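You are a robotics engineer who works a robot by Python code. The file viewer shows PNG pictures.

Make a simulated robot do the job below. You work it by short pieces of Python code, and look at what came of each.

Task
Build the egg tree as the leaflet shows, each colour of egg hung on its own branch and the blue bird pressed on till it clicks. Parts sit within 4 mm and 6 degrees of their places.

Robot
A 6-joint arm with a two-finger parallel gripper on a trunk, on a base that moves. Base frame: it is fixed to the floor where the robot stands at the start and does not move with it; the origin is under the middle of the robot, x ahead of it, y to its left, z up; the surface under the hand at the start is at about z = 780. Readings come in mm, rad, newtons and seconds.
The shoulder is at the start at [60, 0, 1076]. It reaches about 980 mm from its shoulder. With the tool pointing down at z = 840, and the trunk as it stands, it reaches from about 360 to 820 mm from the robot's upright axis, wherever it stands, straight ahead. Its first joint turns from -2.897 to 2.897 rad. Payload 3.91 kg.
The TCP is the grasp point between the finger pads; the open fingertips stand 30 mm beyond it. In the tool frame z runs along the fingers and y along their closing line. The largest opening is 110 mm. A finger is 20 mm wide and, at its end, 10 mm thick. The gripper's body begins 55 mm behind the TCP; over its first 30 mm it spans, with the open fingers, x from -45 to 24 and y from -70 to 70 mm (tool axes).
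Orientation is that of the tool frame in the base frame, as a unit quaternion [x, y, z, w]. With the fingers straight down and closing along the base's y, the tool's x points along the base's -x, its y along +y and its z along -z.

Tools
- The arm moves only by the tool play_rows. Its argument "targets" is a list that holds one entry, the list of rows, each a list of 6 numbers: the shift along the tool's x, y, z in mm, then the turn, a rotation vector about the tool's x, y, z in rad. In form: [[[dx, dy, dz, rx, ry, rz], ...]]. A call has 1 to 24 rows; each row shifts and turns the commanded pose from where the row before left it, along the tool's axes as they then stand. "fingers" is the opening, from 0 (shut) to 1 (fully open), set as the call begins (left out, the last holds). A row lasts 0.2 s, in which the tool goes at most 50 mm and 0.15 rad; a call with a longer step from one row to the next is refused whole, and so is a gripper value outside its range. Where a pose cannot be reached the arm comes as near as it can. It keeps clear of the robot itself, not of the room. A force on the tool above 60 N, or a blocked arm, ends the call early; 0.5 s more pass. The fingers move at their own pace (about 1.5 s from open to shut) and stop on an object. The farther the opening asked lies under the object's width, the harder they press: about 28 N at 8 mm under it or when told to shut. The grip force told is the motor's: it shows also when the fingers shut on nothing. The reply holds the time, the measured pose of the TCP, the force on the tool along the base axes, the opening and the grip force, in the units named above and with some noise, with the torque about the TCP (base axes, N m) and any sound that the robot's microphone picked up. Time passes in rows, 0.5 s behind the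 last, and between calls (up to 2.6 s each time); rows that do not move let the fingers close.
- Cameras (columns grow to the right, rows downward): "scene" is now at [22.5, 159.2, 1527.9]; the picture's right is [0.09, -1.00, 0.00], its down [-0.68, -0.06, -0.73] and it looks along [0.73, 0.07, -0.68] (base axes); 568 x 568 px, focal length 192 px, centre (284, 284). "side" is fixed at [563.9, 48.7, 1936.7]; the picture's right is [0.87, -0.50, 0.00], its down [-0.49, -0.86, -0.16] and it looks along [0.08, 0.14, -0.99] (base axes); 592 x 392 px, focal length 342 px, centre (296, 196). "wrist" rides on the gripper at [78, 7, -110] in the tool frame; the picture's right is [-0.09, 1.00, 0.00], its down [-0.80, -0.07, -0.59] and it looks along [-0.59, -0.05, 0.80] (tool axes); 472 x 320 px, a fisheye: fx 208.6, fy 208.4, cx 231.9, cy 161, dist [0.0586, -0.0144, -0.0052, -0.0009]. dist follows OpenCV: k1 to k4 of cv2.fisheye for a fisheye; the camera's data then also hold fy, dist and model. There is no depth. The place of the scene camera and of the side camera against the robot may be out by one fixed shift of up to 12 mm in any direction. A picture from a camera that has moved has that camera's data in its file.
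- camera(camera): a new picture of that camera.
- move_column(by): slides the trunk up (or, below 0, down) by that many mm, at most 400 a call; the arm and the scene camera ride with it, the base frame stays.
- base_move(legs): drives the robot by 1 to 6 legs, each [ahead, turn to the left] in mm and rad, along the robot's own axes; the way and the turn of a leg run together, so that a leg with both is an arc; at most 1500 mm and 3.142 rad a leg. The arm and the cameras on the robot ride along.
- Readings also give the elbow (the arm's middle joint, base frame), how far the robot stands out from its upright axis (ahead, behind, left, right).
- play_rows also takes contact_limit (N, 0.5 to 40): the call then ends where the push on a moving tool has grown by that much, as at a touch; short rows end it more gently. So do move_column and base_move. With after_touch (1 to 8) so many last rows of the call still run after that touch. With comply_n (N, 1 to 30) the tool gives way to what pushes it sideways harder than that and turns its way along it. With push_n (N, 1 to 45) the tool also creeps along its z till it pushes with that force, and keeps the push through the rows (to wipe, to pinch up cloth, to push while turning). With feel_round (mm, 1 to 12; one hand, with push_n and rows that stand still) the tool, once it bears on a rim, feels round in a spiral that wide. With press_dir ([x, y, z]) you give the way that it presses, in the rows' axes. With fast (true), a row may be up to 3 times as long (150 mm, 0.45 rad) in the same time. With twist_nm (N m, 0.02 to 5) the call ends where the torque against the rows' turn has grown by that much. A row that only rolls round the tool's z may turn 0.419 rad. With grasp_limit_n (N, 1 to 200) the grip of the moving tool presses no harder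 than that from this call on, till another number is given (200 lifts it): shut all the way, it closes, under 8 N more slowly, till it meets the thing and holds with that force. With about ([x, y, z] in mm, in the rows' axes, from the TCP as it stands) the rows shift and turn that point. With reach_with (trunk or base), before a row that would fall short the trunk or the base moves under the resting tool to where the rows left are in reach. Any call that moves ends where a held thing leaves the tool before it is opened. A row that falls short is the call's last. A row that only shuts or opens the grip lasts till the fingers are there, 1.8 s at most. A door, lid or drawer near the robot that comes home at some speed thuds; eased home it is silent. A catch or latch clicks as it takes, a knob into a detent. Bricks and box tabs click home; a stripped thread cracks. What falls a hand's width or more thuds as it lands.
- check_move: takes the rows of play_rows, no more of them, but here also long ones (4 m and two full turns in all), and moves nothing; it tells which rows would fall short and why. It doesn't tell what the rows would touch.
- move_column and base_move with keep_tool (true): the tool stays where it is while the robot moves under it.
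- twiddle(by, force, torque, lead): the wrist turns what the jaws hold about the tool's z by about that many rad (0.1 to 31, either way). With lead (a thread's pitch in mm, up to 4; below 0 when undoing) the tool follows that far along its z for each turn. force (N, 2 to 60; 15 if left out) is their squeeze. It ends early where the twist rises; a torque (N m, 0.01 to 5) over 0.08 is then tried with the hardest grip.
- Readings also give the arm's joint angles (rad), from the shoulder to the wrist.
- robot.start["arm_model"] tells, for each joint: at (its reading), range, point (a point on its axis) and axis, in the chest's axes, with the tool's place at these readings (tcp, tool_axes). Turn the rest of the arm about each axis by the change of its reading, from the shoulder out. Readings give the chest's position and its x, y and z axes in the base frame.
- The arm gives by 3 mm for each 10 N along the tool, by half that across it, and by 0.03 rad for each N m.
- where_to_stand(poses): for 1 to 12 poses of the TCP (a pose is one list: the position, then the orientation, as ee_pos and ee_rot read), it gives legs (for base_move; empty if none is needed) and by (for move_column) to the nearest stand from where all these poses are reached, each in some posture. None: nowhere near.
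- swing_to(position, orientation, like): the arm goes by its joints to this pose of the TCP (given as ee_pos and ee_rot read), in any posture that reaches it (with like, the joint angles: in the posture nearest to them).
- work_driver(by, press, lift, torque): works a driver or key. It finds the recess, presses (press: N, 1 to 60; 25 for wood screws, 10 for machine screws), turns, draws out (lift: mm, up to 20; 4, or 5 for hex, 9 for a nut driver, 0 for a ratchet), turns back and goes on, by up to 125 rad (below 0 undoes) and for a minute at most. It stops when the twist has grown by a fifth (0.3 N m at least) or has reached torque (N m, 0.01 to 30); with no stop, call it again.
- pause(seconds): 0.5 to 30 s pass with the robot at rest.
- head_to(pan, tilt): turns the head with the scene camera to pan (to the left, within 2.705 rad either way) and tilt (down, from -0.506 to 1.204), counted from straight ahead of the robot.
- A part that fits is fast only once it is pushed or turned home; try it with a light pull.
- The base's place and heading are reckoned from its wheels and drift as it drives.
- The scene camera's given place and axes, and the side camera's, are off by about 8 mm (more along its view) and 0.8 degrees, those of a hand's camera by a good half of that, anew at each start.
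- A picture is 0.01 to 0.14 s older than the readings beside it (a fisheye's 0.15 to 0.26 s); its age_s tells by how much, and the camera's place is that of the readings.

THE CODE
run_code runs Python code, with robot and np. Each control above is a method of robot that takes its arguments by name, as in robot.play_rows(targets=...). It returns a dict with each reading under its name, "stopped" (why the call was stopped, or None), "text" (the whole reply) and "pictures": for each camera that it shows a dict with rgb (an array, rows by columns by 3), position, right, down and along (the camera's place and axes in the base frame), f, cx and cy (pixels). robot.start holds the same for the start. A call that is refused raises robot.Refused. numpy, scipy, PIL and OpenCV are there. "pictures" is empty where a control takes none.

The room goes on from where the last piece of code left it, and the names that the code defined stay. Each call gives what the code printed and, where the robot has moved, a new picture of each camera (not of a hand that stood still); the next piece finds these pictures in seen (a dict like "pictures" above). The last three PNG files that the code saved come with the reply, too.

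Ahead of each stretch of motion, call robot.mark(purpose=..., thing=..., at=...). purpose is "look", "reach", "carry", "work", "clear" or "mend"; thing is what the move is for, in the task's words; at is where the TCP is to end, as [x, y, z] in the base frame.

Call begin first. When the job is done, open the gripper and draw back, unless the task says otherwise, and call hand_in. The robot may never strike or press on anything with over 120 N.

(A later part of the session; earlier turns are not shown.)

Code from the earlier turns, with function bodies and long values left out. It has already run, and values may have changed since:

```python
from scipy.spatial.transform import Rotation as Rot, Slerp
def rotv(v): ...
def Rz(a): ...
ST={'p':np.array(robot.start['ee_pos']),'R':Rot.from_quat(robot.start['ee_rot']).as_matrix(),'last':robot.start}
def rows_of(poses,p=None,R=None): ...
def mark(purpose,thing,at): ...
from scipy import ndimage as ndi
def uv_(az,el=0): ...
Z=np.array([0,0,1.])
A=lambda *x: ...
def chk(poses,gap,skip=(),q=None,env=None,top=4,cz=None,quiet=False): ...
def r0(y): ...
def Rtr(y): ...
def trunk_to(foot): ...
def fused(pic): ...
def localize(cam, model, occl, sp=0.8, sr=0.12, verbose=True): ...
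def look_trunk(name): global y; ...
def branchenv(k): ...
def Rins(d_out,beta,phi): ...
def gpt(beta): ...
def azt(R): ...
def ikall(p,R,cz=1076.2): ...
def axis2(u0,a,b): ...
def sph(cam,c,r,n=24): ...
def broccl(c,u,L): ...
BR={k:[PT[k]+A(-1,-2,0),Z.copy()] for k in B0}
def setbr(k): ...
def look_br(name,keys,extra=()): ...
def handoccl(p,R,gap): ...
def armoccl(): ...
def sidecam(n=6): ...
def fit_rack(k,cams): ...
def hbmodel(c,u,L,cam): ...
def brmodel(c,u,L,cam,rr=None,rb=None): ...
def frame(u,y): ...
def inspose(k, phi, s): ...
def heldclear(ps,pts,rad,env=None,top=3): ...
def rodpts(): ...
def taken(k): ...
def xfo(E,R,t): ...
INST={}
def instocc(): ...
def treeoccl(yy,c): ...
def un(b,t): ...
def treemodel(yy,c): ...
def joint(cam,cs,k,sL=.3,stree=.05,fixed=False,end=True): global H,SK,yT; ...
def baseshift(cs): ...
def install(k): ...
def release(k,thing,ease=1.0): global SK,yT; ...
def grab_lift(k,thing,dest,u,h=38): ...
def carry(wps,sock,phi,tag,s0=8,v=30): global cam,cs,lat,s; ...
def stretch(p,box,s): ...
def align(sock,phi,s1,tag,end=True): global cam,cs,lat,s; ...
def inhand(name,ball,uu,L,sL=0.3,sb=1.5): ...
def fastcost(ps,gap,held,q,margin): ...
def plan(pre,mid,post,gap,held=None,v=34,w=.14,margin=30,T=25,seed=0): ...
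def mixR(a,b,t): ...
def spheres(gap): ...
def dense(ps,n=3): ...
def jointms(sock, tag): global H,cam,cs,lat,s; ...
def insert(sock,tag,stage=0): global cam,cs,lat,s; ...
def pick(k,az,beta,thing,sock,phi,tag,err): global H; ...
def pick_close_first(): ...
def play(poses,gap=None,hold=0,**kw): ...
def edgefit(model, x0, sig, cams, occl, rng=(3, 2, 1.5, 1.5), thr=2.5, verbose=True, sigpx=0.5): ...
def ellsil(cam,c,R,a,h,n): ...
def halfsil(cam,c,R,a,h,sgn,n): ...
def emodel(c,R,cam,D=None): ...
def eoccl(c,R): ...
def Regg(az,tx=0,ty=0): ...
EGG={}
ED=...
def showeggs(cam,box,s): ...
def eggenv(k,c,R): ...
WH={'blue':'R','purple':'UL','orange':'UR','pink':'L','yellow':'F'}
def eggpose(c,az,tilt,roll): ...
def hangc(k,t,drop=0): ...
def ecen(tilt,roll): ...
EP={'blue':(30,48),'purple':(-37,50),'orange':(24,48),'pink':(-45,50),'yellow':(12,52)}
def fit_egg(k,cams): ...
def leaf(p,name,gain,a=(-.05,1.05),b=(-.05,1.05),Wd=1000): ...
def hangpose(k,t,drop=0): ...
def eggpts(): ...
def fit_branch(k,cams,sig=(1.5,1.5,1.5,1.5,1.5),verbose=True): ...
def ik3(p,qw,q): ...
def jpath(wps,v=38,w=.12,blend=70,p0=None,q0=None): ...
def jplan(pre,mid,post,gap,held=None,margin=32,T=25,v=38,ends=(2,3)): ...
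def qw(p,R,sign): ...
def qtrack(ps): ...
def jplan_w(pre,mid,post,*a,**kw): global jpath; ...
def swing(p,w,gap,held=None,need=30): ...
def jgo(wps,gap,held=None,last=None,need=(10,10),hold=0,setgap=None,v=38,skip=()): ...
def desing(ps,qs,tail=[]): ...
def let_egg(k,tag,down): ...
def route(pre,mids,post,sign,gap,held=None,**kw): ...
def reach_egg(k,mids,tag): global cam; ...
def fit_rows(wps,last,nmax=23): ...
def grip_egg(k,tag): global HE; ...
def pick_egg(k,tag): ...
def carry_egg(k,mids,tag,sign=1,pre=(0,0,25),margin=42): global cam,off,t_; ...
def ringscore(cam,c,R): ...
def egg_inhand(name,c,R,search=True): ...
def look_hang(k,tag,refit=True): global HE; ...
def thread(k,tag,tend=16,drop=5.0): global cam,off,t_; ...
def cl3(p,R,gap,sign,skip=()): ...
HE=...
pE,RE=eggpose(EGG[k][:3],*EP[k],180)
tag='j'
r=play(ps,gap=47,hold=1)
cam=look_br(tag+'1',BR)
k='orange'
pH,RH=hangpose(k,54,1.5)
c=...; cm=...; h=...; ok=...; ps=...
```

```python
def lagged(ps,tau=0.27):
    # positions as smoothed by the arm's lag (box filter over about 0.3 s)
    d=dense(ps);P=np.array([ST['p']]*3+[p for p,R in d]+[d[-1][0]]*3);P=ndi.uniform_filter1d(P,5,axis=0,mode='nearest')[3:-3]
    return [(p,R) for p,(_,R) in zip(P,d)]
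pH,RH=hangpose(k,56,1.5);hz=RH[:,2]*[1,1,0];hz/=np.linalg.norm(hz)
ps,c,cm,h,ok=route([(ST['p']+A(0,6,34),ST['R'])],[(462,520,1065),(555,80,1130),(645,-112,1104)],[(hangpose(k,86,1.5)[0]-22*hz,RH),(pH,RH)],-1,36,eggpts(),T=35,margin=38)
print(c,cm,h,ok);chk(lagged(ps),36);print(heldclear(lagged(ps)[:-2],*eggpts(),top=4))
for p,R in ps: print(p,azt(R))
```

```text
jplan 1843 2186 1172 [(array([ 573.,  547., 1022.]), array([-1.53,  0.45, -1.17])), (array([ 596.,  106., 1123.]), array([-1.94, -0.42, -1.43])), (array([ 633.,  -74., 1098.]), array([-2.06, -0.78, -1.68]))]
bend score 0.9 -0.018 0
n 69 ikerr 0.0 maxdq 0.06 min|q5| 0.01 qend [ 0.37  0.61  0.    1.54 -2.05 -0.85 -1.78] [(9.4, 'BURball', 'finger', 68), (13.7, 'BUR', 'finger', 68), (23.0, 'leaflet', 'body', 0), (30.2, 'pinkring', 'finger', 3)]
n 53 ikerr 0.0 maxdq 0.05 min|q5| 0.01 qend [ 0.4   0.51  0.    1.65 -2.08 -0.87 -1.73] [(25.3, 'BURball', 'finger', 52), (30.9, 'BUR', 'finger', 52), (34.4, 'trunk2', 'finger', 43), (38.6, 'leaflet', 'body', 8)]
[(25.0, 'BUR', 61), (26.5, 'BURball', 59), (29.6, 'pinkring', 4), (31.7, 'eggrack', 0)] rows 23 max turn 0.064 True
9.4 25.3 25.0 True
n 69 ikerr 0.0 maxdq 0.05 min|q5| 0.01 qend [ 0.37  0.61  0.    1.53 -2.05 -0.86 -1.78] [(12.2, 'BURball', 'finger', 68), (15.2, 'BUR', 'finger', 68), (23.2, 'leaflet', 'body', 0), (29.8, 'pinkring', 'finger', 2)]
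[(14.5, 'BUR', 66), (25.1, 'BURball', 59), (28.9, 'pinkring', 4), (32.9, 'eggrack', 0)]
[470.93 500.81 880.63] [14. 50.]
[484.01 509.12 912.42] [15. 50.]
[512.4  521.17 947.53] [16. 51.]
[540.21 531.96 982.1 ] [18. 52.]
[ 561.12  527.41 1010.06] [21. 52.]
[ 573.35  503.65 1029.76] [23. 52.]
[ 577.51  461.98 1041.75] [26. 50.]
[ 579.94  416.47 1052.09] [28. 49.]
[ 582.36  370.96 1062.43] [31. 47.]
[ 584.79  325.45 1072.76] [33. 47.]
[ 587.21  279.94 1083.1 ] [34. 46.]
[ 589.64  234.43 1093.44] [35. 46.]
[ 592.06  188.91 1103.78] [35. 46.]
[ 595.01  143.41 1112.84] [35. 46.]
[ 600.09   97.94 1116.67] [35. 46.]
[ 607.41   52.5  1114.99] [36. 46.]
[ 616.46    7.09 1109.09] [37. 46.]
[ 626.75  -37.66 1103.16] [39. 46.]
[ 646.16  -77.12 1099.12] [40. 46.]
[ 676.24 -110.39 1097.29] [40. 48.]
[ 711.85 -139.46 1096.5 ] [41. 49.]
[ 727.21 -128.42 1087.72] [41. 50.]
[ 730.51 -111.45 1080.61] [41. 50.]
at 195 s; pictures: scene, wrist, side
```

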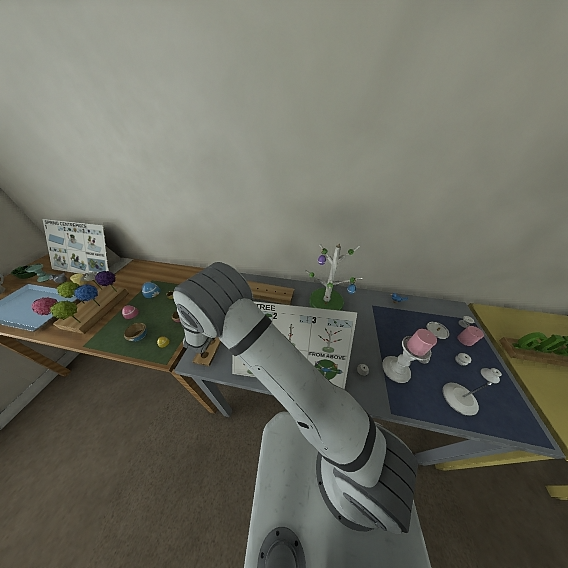

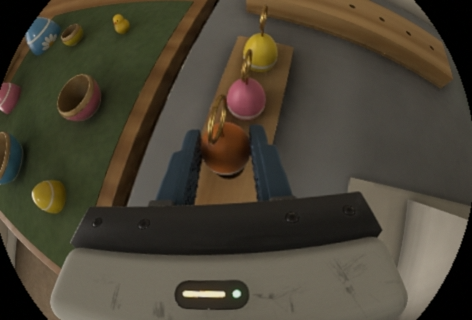

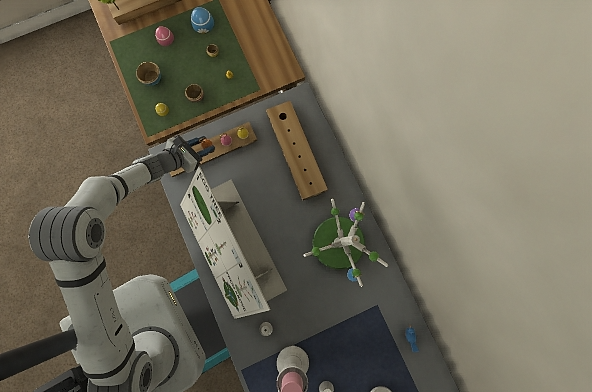

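```python
def hangpose2(k,t,drop=0,yaw=0,lean=0):
    b,d=INST[WH[k]];baz=np.degrees(np.arctan2(d[1],d[0]));f=0 if k in('purple','pink') else 180
    hd=uv_(baz,0);Re=rotv(np.cross(hd,Z)*np.radians(lean))@Rz(baz+f+yaw)   # lean>0 swings the egg outward
    R=Re@HE['R'].T;c=b+t*d-drop*Z-ED[3]*Re[:,2];return c-R@HE['c'],R
for yaw in (0,8,15):
  for lean in (0,5):
    print(yaw,lean,azt(hangpose2(k,30,0,yaw,lean)[1]),[cl3(*hangpose2(k,t,dr,yaw,lean),g,-1)[0][0][0] for t,dr,g in ((56,0,36),(45,0,36),(40,0,36),(34,.5,36),(27,1.5,36),(21,2.5,36),(16,5,36),(16,6,50),(16,6,54))])
```

```text
0 0 [41. 50.] [9.3, 5.5, 5.4, 6.8, 9.3, 11.4, 11.7, 11.5, 10.9]
0 5 [36. 48.] [11.7, 7.8, 8.0, 9.0, 10.9, 12.6, 14.4, 14.5, 14.4]
8 0 [49. 50.] [10.3, 7.9, 7.9, 9.2, 11.1, 12.8, 15.3, 14.5, 14.1]
8 5 [45. 48.] [14.7, 11.4, 11.0, 11.6, 13.1, 14.2, 17.1, 18.1, 17.9]
15 0 [56. 50.] [11.3, 9.9, 10.2, 11.2, 12.5, 14.2, 17.2, 17.1, 16.8]
15 5 [52. 47.] [15.9, 13.4, 13.1, 13.6, 14.5, 15.5, 18.1, 20.9, 20.8]
at 195 s; pictures: none, as the robot has not moved
```

```python
p2,R2=hangpose2(k,56,1.5,6,3);dp=p2-pH;dr=Rot.from_matrix(R2@RH.T).as_rotvec()
ws=np.clip((np.arange(len(ps))-13)/7,0,1);ps2=[(p+w*dp,rotv(dr*w)@R) for (p,R),w in zip(ps,ws)]
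t=robot.check_move(targets=[rows_of(ps2)])['text'];print(t);c,q=chk(dense(ps2),36);print(heldclear(dense(ps2[:-2]),*eggpts(),top=4))
assert 'every row' in t and c>9
mark('carry','orange egg',hangpose2(k,16,5,6,3)[0])
r=play(ps2,hold=1);assert not r['stopped'];cam,t_,off=look_hang(k,'j4')
```

```text
every row is in reach
n 69 ikerr 0.0 maxdq 0.06 min|q5| 0.01 qend [ 0.37  0.63  0.    1.48 -2.11 -0.92 -1.83] [(13.5, 'BURball', 'finger', 68), (17.7, 'BUR', 'finger', 68), (23.0, 'leaflet', 'body', 0), (30.2, 'pinkring', 'finger', 3)]
[(26.0, 'BUR', 61), (27.2, 'BURball', 58), (29.6, 'pinkring', 4), (31.7, 'eggrack', 0)]
stopped: None | pos [ 732.9 -116.9 1081.3] err [ 0.8  -2.69  0.38] rerr(deg) [-0.15  0.04 -0.16] F [0.6, 0.1, -0.6] T [0.0, 0.02, -0.02] gap 34.7 13.1 q [0.375, 0.637, 0.0, 1.473, -2.115, -0.915, -1.822] chest [-0.1, -1.2, 1076.5]
   extra {"joints allow a turn about the tool's z of": [4.712, -1.047]}
j4 cam in tool [  79.07    6.26 -107.45] sd [0. 0. 0.] imgsd 4.214245389328738
ring search 1.18 1.0 0 0 centre [-4.44  0.21 21.33]
UR ball [ 723.13  -59.59 1087.59] moved [-0.42 -0.55 -0.05] az,el [-69.57  30.9 ]
ring at t 57.3 side 1.8 up 0.4 egg tilt [-1.31  2.17] ring turn -8.2 err [ 1.38 -1.42  0.51]
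at 200 s; pictures: scene, wrist, side, a.png
```

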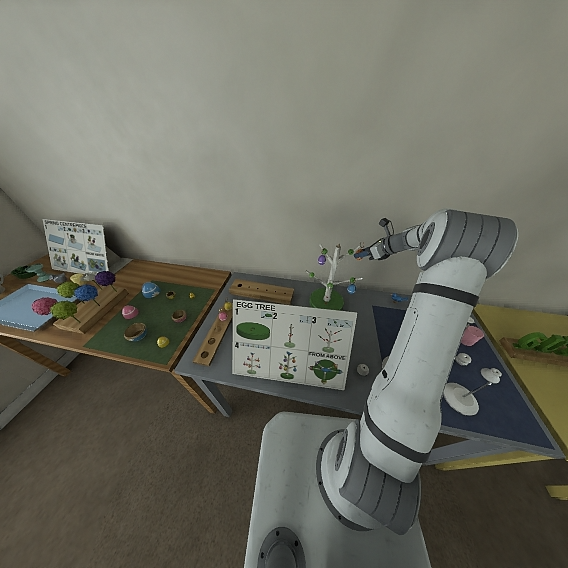

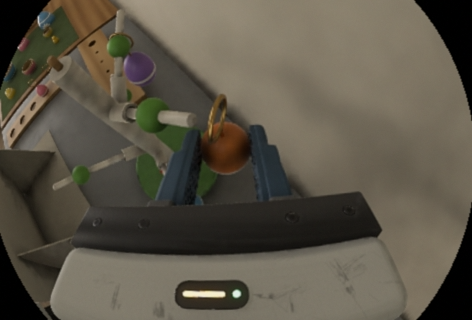

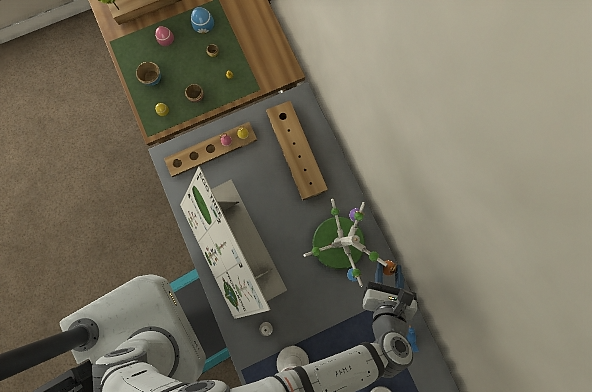

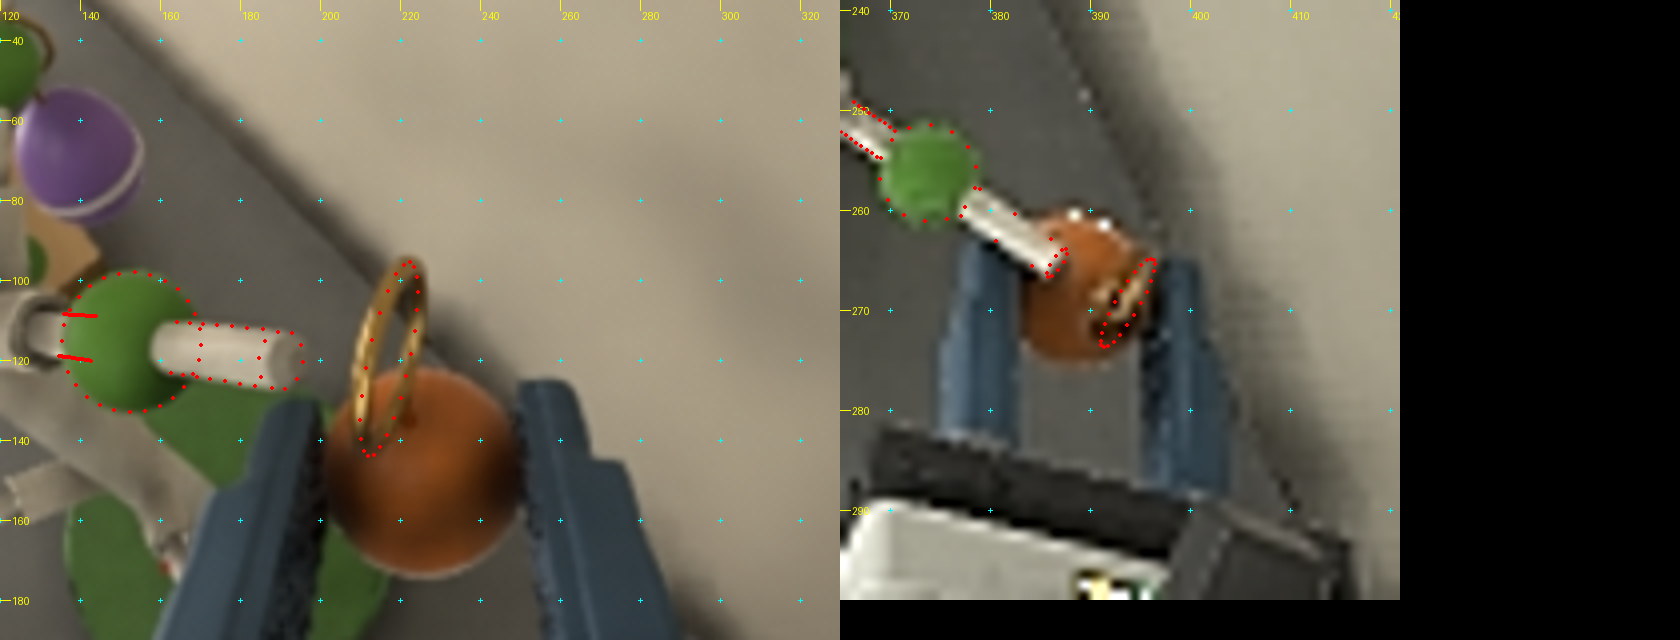

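```python
thread('orange','j')
```

```text
n 8 ikerr 0.0 maxdq 0.03 min|q5| 0.84 qend [ 0.33  0.61  0.    1.6  -2.03 -0.84 -1.92] [(10.5, 'BURball', 'finger', 1), (15.1, 'sUR', 'finger', 5)]
stopped: None | pos [ 719.6  -82.3 1056.6] err [ 1.58 -0.65  2.23] rerr(deg) [-0.15  0.04 -0.16] F [0.3, 0.3, -0.8] T [0.01, 0.01, 0.0] gap 34.7 13.6 q [0.332, 0.611, 0.0, 1.597, -2.033, -0.836, -1.911] chest [-0.0, -1.1, 1076.5]
   extra {'mean force': [0.32, -0.05, 0.0], "joints allow a turn about the tool's z of": [4.887, -1.047]}
j5 cam in tool [  77.08    7.24 -109.59] sd [0. 0. 0.] imgsd 3.2466563872673184
UR ball [ 724.23  -60.1  1088.33] moved [ 1.1  -0.52  0.73] az,el [-68.76  29.4 ]
ring at t 14.2 side -0.6 up -2.6 egg tilt [-1.35  2.2 ] ring turn -7.4 err [ 1.59 -0.83  2.37]
at 203 s; pictures: scene, wrist, side, a.png
```

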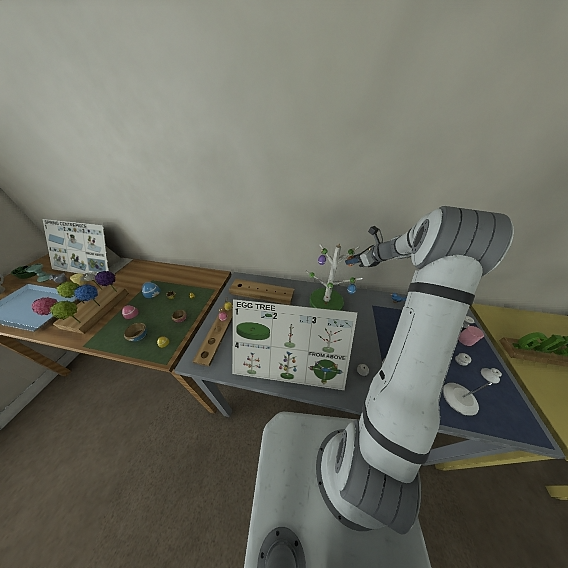

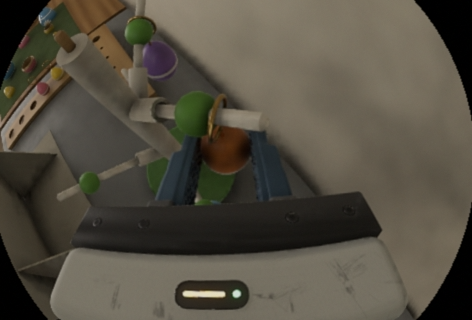

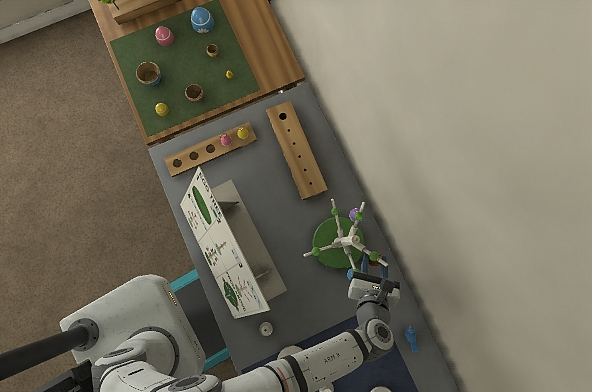

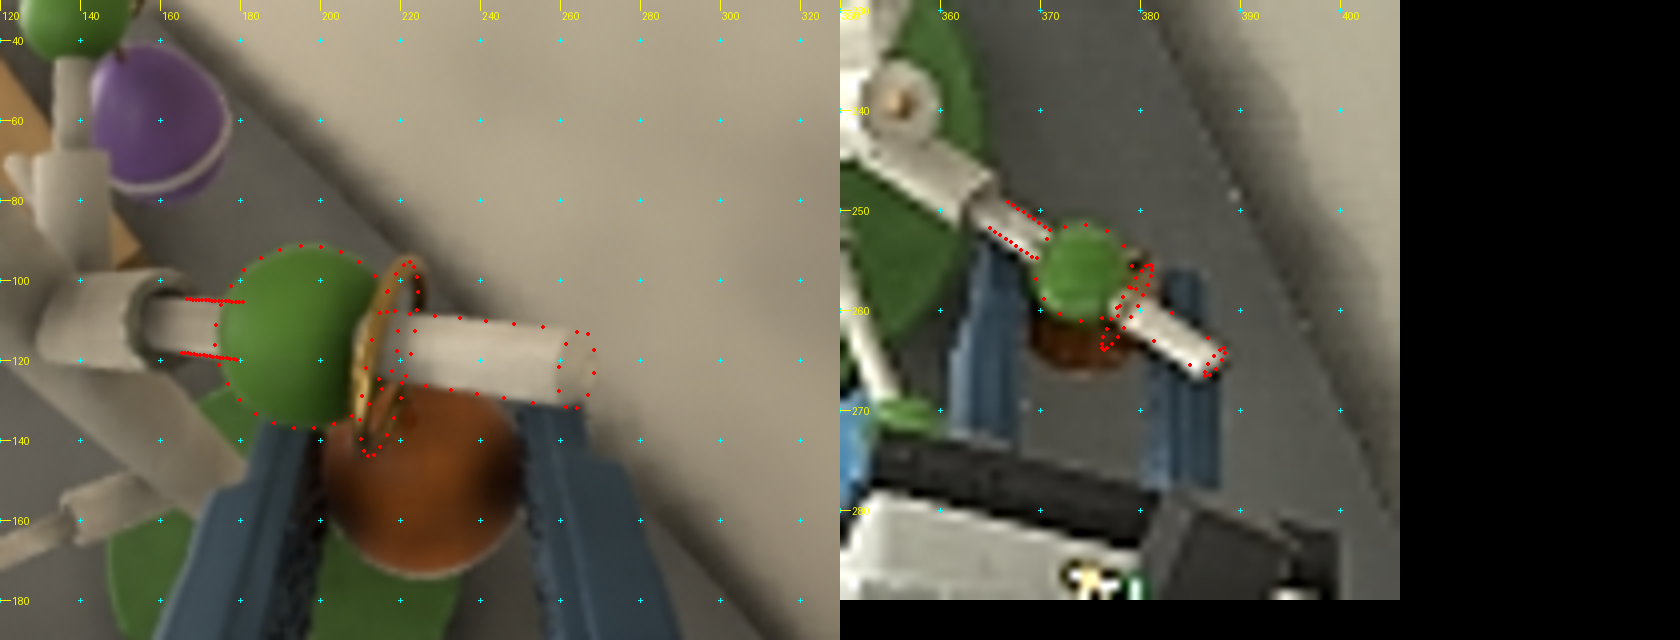

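```python
let_egg('orange','j',0.4)
```

```text
n 5 ikerr 0.0 maxdq 0.02 min|q5| 0.84 qend [ 0.4   0.55  0.    1.67 -2.05 -0.89 -1.96] [(18.5, 'sUR', 'finger', 0), (23.4, 'BUR', 'finger', 0), (24.2, 'BURball', 'finger', 0), (28.6, 'E_orangering', 'finger', 0)]
stopped: None | pos [ 719.7  -82.3 1056.3] err [ 1.68 -0.65  2.33] rerr(deg) [-0.15  0.04 -0.16] F [0.0, -0.4, 0.2] T [-0.03, 0.01, 0.0] gap 53.6 0.1 q [0.332, 0.613, 0.0, 1.597, -2.033, -0.836, -1.911] chest [-0.0, -1.1, 1076.5]
   extra {'mean force': [0.09, -0.33, 0.36], "joints allow a turn about the tool's z of": [4.887, -1.047]}
stopped: None | pos [ 684.  -113.5 1071.2] err [-1.    0.18  1.23] rerr(deg) [-0.22 -0.05 -0.26] F [-0.4, -0.4, 0.7] T [0.01, 0.02, 0.0] gap 53.6 0.0 q [0.405, 0.546, 0.0, 1.665, -2.053, -0.887, -1.95] chest [-0.0, -1.1, 1076.5]
   extra {'mean force': [-0.28, 0.45, -0.13], "joints allow a turn about the tool's z of": [4.887, -1.047]}
j6 cam in tool [  79.57    9.13 -110.87] sd [0. 0. 0.] imgsd 4.08153825218335
UR ball [ 723.24  -59.97 1087.97] moved [-1.    0.14 -0.36] az,el [-68.45  29.36]
fit [ 724.92  -68.13 1033.86  -64.48   -0.32    1.13] 
 sd [0.24 0.33 0.73 0.73 0.32 0.34] n [50, 11] med px 0.225
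ring minus ball [ 2.73 -7.87 -0.85]
at 205 s; pictures: scene, wrist, side, a.png
```

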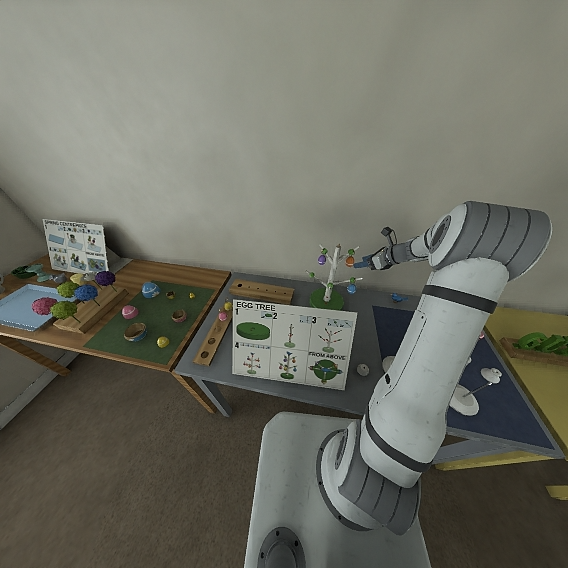

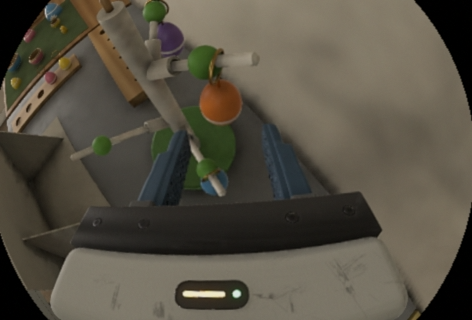

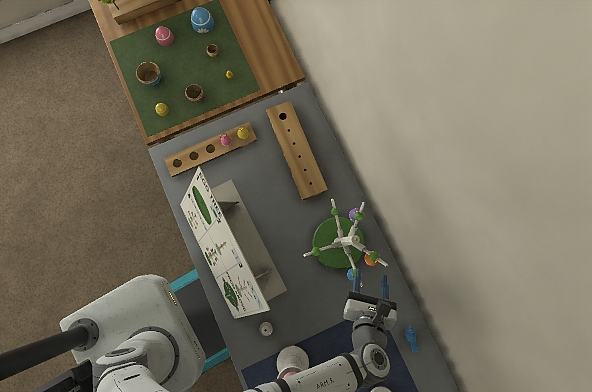

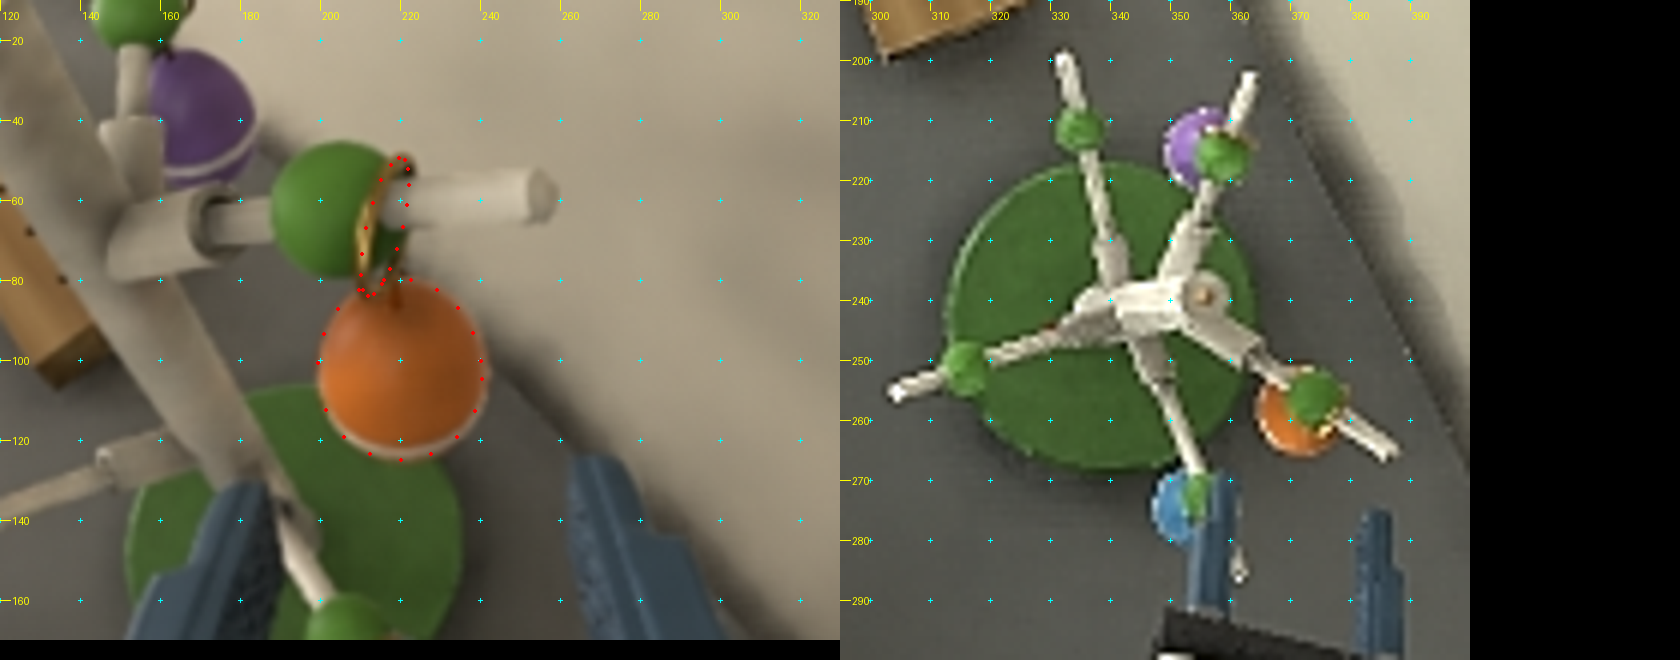

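```python
ims=[robot.camera(camera='scene')['pictures']['scene'] for i in range(8)]
cs_=dict(ims[0]);cs_['rgb']=np.mean([i['rgb'] for i in ims],0).astype(np.uint8)
from PIL import Image
Image.fromarray(cs_['rgb'][235:395,225:375]).resize((1200,1280),Image.LANCZOS).save('b.png')
k='pink'
pE,RE=eggpose(EGG[k][:3],*EP[k],180);pre=pE-42*RE[:,2]+6*Z
print(cl3(pE,RE,47,1,(k,k+'top','eggrack'))[0])
ps,c,cm,h,ok=route([(ST['p']+A(-35,-5,14),ST['R'])],[(600,20,1110),(570,330,1060),(540,520,980)],[(pre-25*RE[:,2]+8*Z,RE),(pre,RE)],1,48,T=35,margin=42)
print(c,cm,ok);chk(lagged(ps),50)
for p,R in ps: print(p,azt(R))
```

```text
[(18.3, 'yellow', 'finger'), (21.5, 'table', 'finger')]
jplan 1995 4794 1125 [(array([ 605.,   14., 1089.]), array([-1.76, -0.38, -1.75])), (array([ 603.,  355., 1079.]), array([-0.95,  0.63, -1.67])), (array([ 567.,  451., 1061.]), array([-0.8 ,  1.06, -1.32]))]
bend score 0.92 -0.018 0
n 69 ikerr 0.0 maxdq 0.05 min|q5| 0.0 qend [-1.08  1.26  0.    0.88 -0.84  1.41 -0.95] [(20.6, 'pinkring', 'finger', 68), (25.3, 'pinktop', 'finger', 68), (26.9, 'E_orangetop', 'finger', 0), (27.6, 'E_orange', 'finger', 0)]
n 53 ikerr 0.0 maxdq 0.05 min|q5| 0.0 qend [-1.06  1.1   0.    1.02 -0.82  1.36 -1.05] [(38.4, 'leaflet', 'body', 40), (38.9, 'trunk2', 'finger', 7), (39.7, 'pinkring', 'finger', 52), (40.6, 'E_orangering', 'finger', 0)]
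[(99,)] rows 23 max turn 0.134 True
20.6 38.4 True
n 69 ikerr 0.0 maxdq 0.05 min|q5| 0.0 qend [-1.08  1.26  0.    0.88 -0.84  1.41 -0.96] [(21.7, 'pinkring', 'finger', 68), (27.9, 'E_orangetop', 'finger', 0), (28.6, 'E_orange', 'finger', 0), (28.6, 'pinktop', 'finger', 68)]
[ 669.3  -115.92 1076.25] [44. 48.]
[ 646.63 -107.51 1084.24] [42. 48.]
[ 634.46  -73.13 1085.76] [37. 48.]
[ 622.62  -38.3  1087.12] [32. 47.]
[ 613.     -1.97 1087.96] [27. 47.]
[ 606.92   36.74 1088.  ] [23. 46.]
[ 604.38   77.83 1087.21] [20. 46.]
[ 604.08  120.44 1085.91] [18. 46.]
[ 603.83  163.07 1084.6 ] [15. 46.]
[ 603.58  205.7  1083.29] [11. 45.]
[ 603.32  248.34 1081.98] [ 7. 45.]
[ 603.06  290.96 1080.67] [ 3. 44.]
[ 600.77  331.51 1078.54] [-2. 43.]
[ 594.81  368.32 1074.96] [-7. 42.]
[ 585.2   401.39 1069.92] [-13.  41.]
[ 573.3   430.55 1059.66] [-20.  41.]
[ 560.78  455.59 1039.66] [-26.  41.]
[ 547.63  476.52 1009.92] [-32.  42.]
[534.08 494.8  973.93] [-37.  44.]
[520.53 513.04 937.84] [-41.  46.]
[506.97 531.28 901.75] [-44.  49.]
[506.55 533.95 873.75] [-45.  50.]
[514.02 526.48 860.39] [-45.  50.]
at 205 s; pictures: scene, wrist, side, b.png
```

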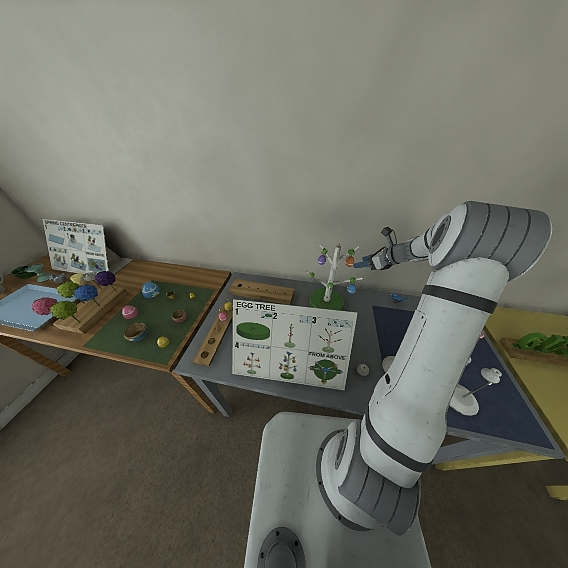

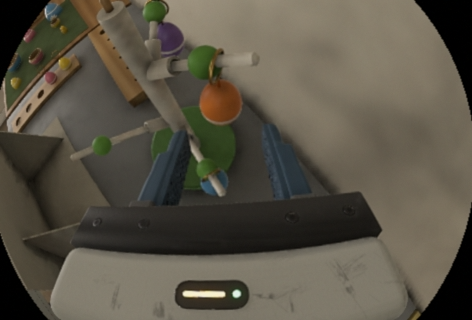

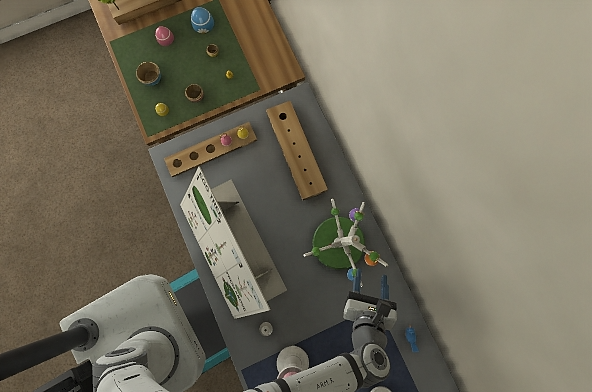

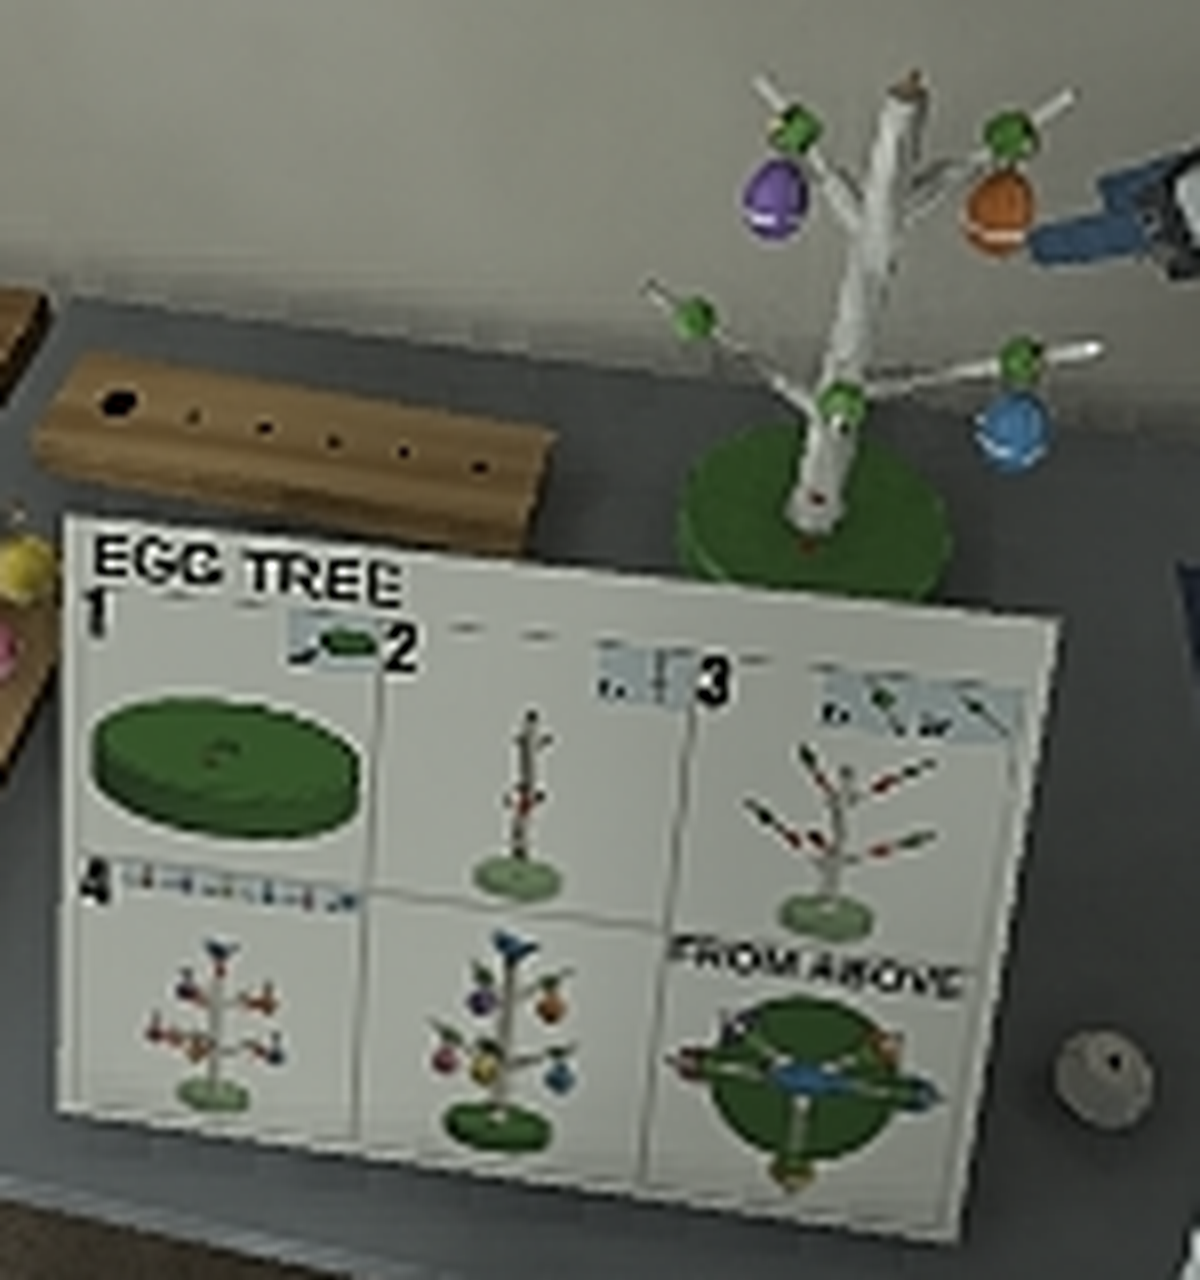

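```python
tag='k'
mark('reach','pink egg',pE);r=play(ps,gap=47,hold=1);assert not r['stopped']
cam=look_br(tag+'1',BR);E0=EGG[k].copy();EGG[k]=fit_egg(k,[cam]);print('err',cam['tp']-ST['p']);showeggs(cam,(130,0,330,200),4).save('a.png')
```

```text
stopped: None | pos [514.  527.3 860.1] err [-0.02  0.82 -0.29] rerr(deg) [-0.05 -0.06 -0.03] F [0.4, 0.4, -0.5] T [0.01, -0.05, 0.0] gap 48.7 0.0 q [-1.08, 1.265, 0.0, 0.876, -0.838, 1.408, -0.953] chest [-0.2, -0.9, 1076.5]
   extra {"joints allow a turn about the tool's z of": [3.84, -1.92]}
k1 cam in tool [  77.78    6.29 -110.55] sd [0. 0. 0.] imgsd 4.123923049894087
fit [547.31 494.05 809.33  83.85  -0.61  -1.34] 
 sd [0.24 0.22 0.59 0.67 0.22 0.32] n [66] med px 0.36
err [0.17 1.42 0.42]
at 211 s; pictures: scene, wrist, side, a.png
```

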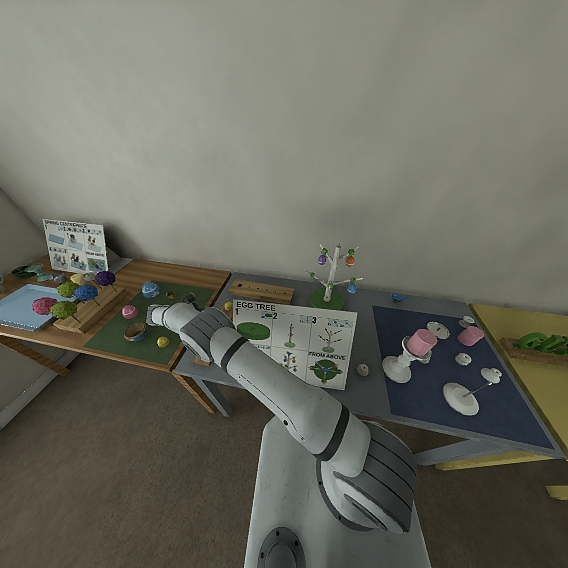

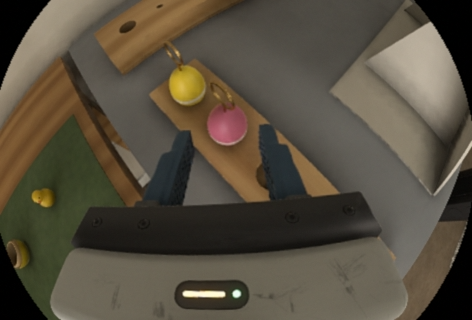

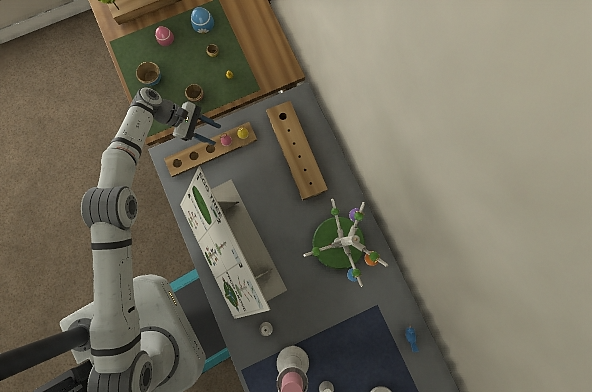

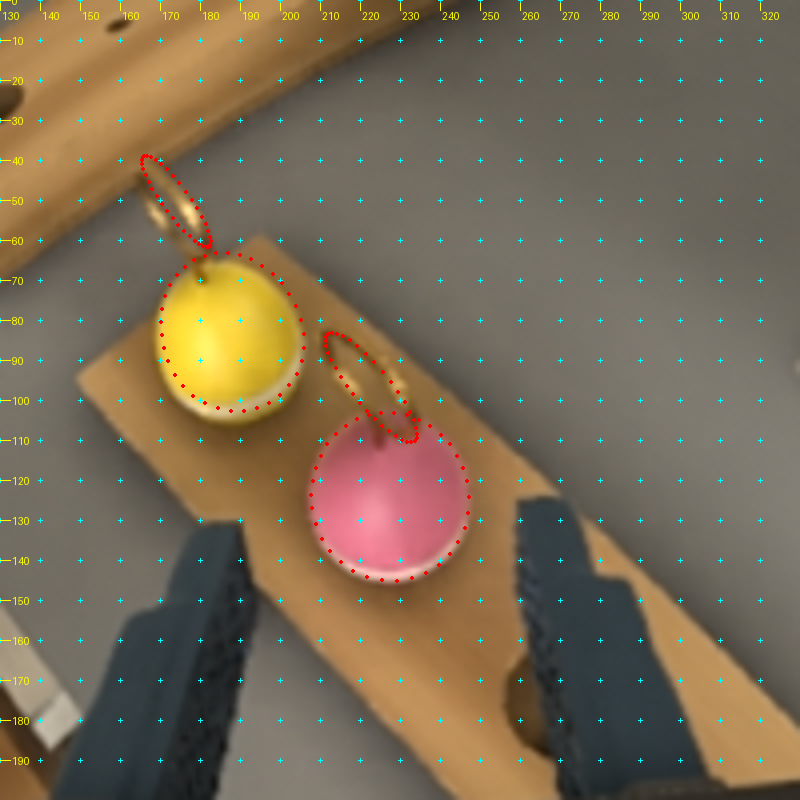

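```python
EGG['pink'][:3]=0.7*EGG['pink'][:3]+0.3*E0[:3]
EGG['yellow'][:2]+=[-0.5,1.5]
pick_egg('pink','k')
k='pink';pH,RH=hangpose(k,54,1.5);print(pH,azt(RH))
print([cl3(*hangpose2(k,t,dr),g,1)[0][0] for t,dr,g in ((56,0,36),(45,0,36),(34,.5,36),(21,2.5,36),(16,6,54))])
ps,c,cm,h,ok=route([(ST['p']+A(0,0,25),ST['R'])],[(600,430,975),(690,280,1000)],[(hangpose(k,78,1.5)[0],RH),(pH,RH)],1,36,eggpts(),T=25,margin=42)
print(c,cm,h,ok);chk(lagged(ps),36);print(heldclear(lagged(ps)[:-2],*eggpts(),top=4))
for p,R in ps: print(p,azt(R))
```

```text
n 6 ikerr 0.0 maxdq 0.02 min|q5| 1.34 qend [-1.04  1.3   0.    0.91 -0.87  1.34 -0.93] [(18.5, 'yellow', 'finger', 5), (20.0, 'pinkring', 'finger', 0), (22.1, 'table', 'finger', 5), (22.7, 'yellowtop', 'finger', 5)]
stopped: None | pos [535.9 502.  828.6] err [-0.34 -2.38  0.54] rerr(deg) [ 0.01 -0.08  0.11] F [-0.1, 0.5, -0.2] T [0.02, 0.01, -0.01] gap 48.7 0.0 q [-1.033, 1.286, 0.0, 0.929, -0.871, 1.333, -0.923] chest [-0.2, -1.1, 1076.5]
   extra {"joints allow a turn about the tool's z of": [3.84, -2.094]}
k2 cam in tool [  78.28    5.67 -109.94] sd [0. 0. 0.] imgsd 2.9433987418939194
fit [546.07 494.22 810.73  85.26   0.02  -0.96] 
 sd [0.17 0.12 0.47 0.55 0.16 0.28] n [61] med px 0.31
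egg in tool [-6.17 -1.   21.56]
stopped: None | pos [534.9 504.5 829.3] err [ 0.31 -2.94  0.63] rerr(deg) [ 0.05 -0.1   0.01] F [-0.5, -0.4, 0.4] T [0.01, 0.01, 0.03] gap 35.4 11.9 q [-1.037, 1.288, 0.0, 0.916, -0.866, 1.34, -0.927] chest [-0.1, -1.0, 1076.5]
   extra {'mean force': [-0.01, 0.41, 0.11], "joints allow a turn about the tool's z of": [3.84, -1.92]}
stopped: None | pos [534.  504.7 862.7] err [-0.59 -2.74  0.03] rerr(deg) [ 0.01 -0.08  0.11] F [-0.1, -0.1, -0.2] T [-0.05, -0.03, 0.02] gap 35.4 11.9 q [-1.038, 1.229, 0.0, 0.949, -0.86, 1.358, -0.949] chest [-0.1, -1.0, 1076.5]
   extra {"joints allow a turn about the tool's z of": [3.84, -1.92]}
k3 cam in tool [  78.54    6.09 -108.86] sd [0. 0. 0.] imgsd 3.2810965663040643
ring search 1.03 -1.0 0 -3 centre [-4.46  0.18 24.27]
ring search 1.07 -1.0 0 0 centre [-4.59  0.24 24.41]
[720.24 143.55 946.71] [-50.  51.]
[(12.8, 'BLball', 'finger'), (11.7, 'BLball', 'finger'), (12.9, 'BLball', 'finger'), (15.7, 'BLball', 'finger'), (22.7, 'BL', 'finger')]
jplan 2269 1010 544 [(array([515., 479., 901.]), array([-0.75,  1.37, -1.07])), (array([658., 275., 937.]), array([-1.04,  1.1 , -0.95]))]
n 45 ikerr 0.0 maxdq 0.04 min|q5| 0.94 qend [-0.44  0.86  0.    1.49 -1.17  0.94 -1.  ] [(13.5, 'BLball', 'finger', 44), (20.3, 'BL', 'finger', 43), (28.9, 'yellowring', 'finger', 1), (38.3, 'yellowtop', 'finger', 0)]
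n 29 ikerr 0.0 maxdq 0.02 min|q5| 1.02 qend [-0.53  0.87  0.    1.44 -1.1   1.02 -1.02] [(41.3, 'leaflet', 'fore', 15), (45.3, 'yellowring', 'finger', 1), (54.2, 'BL', 'finger', 28), (61.8, 'yellowtop', 'finger', 1)]
[(29.4, 'eggrack', 0), (32.7, 'yellowring', 2), (35.0, 'BL', 38), (36.0, 'yellowtop', 0)] rows 15 max turn 0.073 True
13.5 41.3 29.4 True
n 45 ikerr 0.0 maxdq 0.03 min|q5| 0.95 qend [-0.45  0.86  0.    1.48 -1.17  0.95 -1.01] [(14.0, 'BLball', 'finger', 44), (20.3, 'BL', 'finger', 43), (28.8, 'yellowring', 'finger', 1), (38.9, 'yellowtop', 'finger', 0)]
[(11.7, 'BL', 42), (27.0, 'BLball', 42), (30.4, 'eggrack', 0), (33.6, 'yellowring', 1)]
[534.57 507.41 876.66] [-45.  50.]
[525.6  494.37 893.95] [-48.  48.]
[523.75 466.82 903.38] [-52.  46.]
[543.45 438.37 908.32] [-52.  47.]
[563.33 409.92 913.23] [-52.  48.]
[583.22 381.48 918.14] [-52.  48.]
[603.1  353.03 923.04] [-51.  49.]
[622.98 324.57 927.95] [-51.  49.]
[642.51 295.93 933.06] [-50.  50.]
[661.49 266.99 938.47] [-50.  50.]
[679.91 237.75 944.2 ] [-50.  50.]
[697.82 208.22 950.22] [-50.  50.]
[715.61 178.64 956.3 ] [-50.  50.]
[722.84 155.14 954.08] [-50.  51.]
[720.24 143.55 946.71] [-50.  51.]
at 215 s; pictures: scene, wrist, side, b.png
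```

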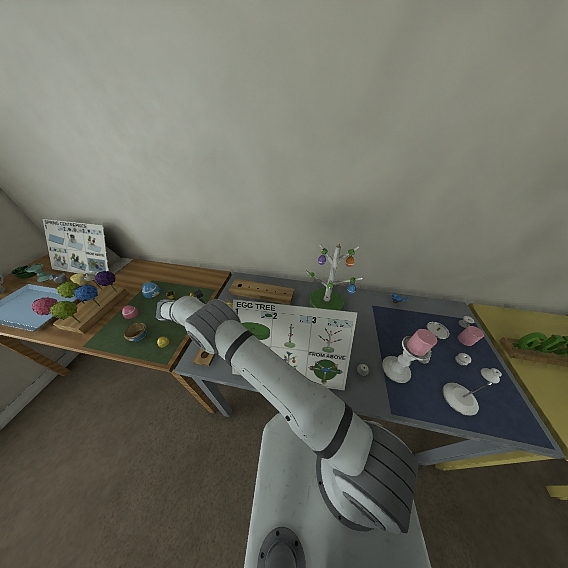

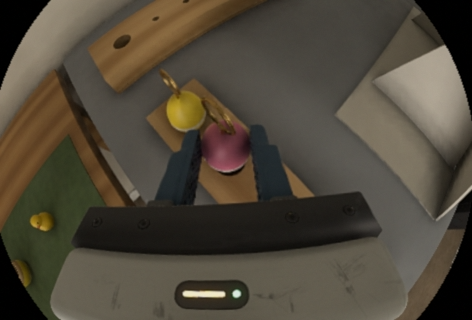

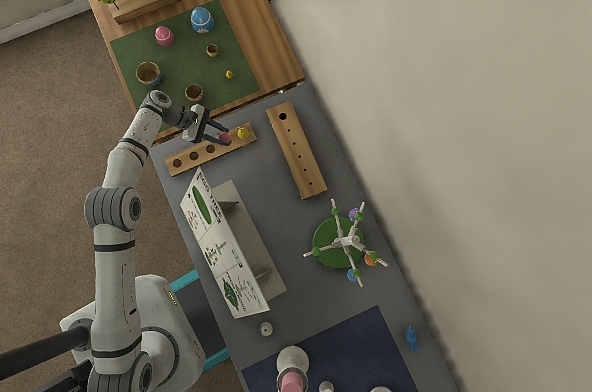

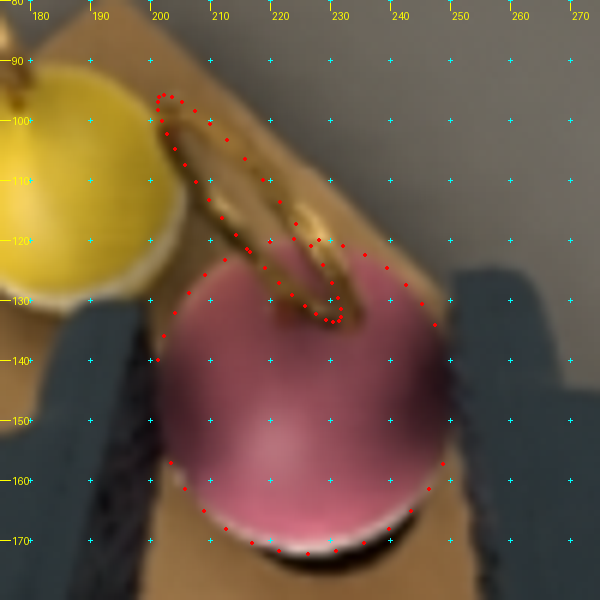

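```python
r=play(ps,hold=2);assert not r['stopped'];cam,t_,off=look_hang(k,'k4')
```

```text
stopped: None | pos [722.1 140.5 950.4] err [ 1.86 -3.05  3.69] rerr(deg) [-0.05  0.05 -0.23] F [0.3, -0.7, 0.5] T [-0.02, 0.03, -0.02] gap 35.4 12.0 q [-0.436, 0.853, 0.0, 1.485, -1.168, 0.948, -1.016] chest [-0.1, -1.0, 1076.5]
   extra {'mean force': [0.36, -0.18, -0.62], "joints allow a turn about the tool's z of": [4.014, -1.92]}
k4 cam in tool [  78.96    5.92 -109.7 ] sd [0. 0. 0.] imgsd 2.378182453240242
ring search 1.21 1.0 -1 3 centre [-4.54  0.1  24.46]
L ball [719.84  88.47 953.37] moved [-0.33  1.87 -0.44] az,el [77.7  30.99]
ring at t 48.6 side -3.1 up 7.3 egg tilt [-1.52  0.34] ring turn 2.3 err [ 2.64 -2.99  4.6 ]
at 219 s; pictures: scene, wrist, side, a.png
```

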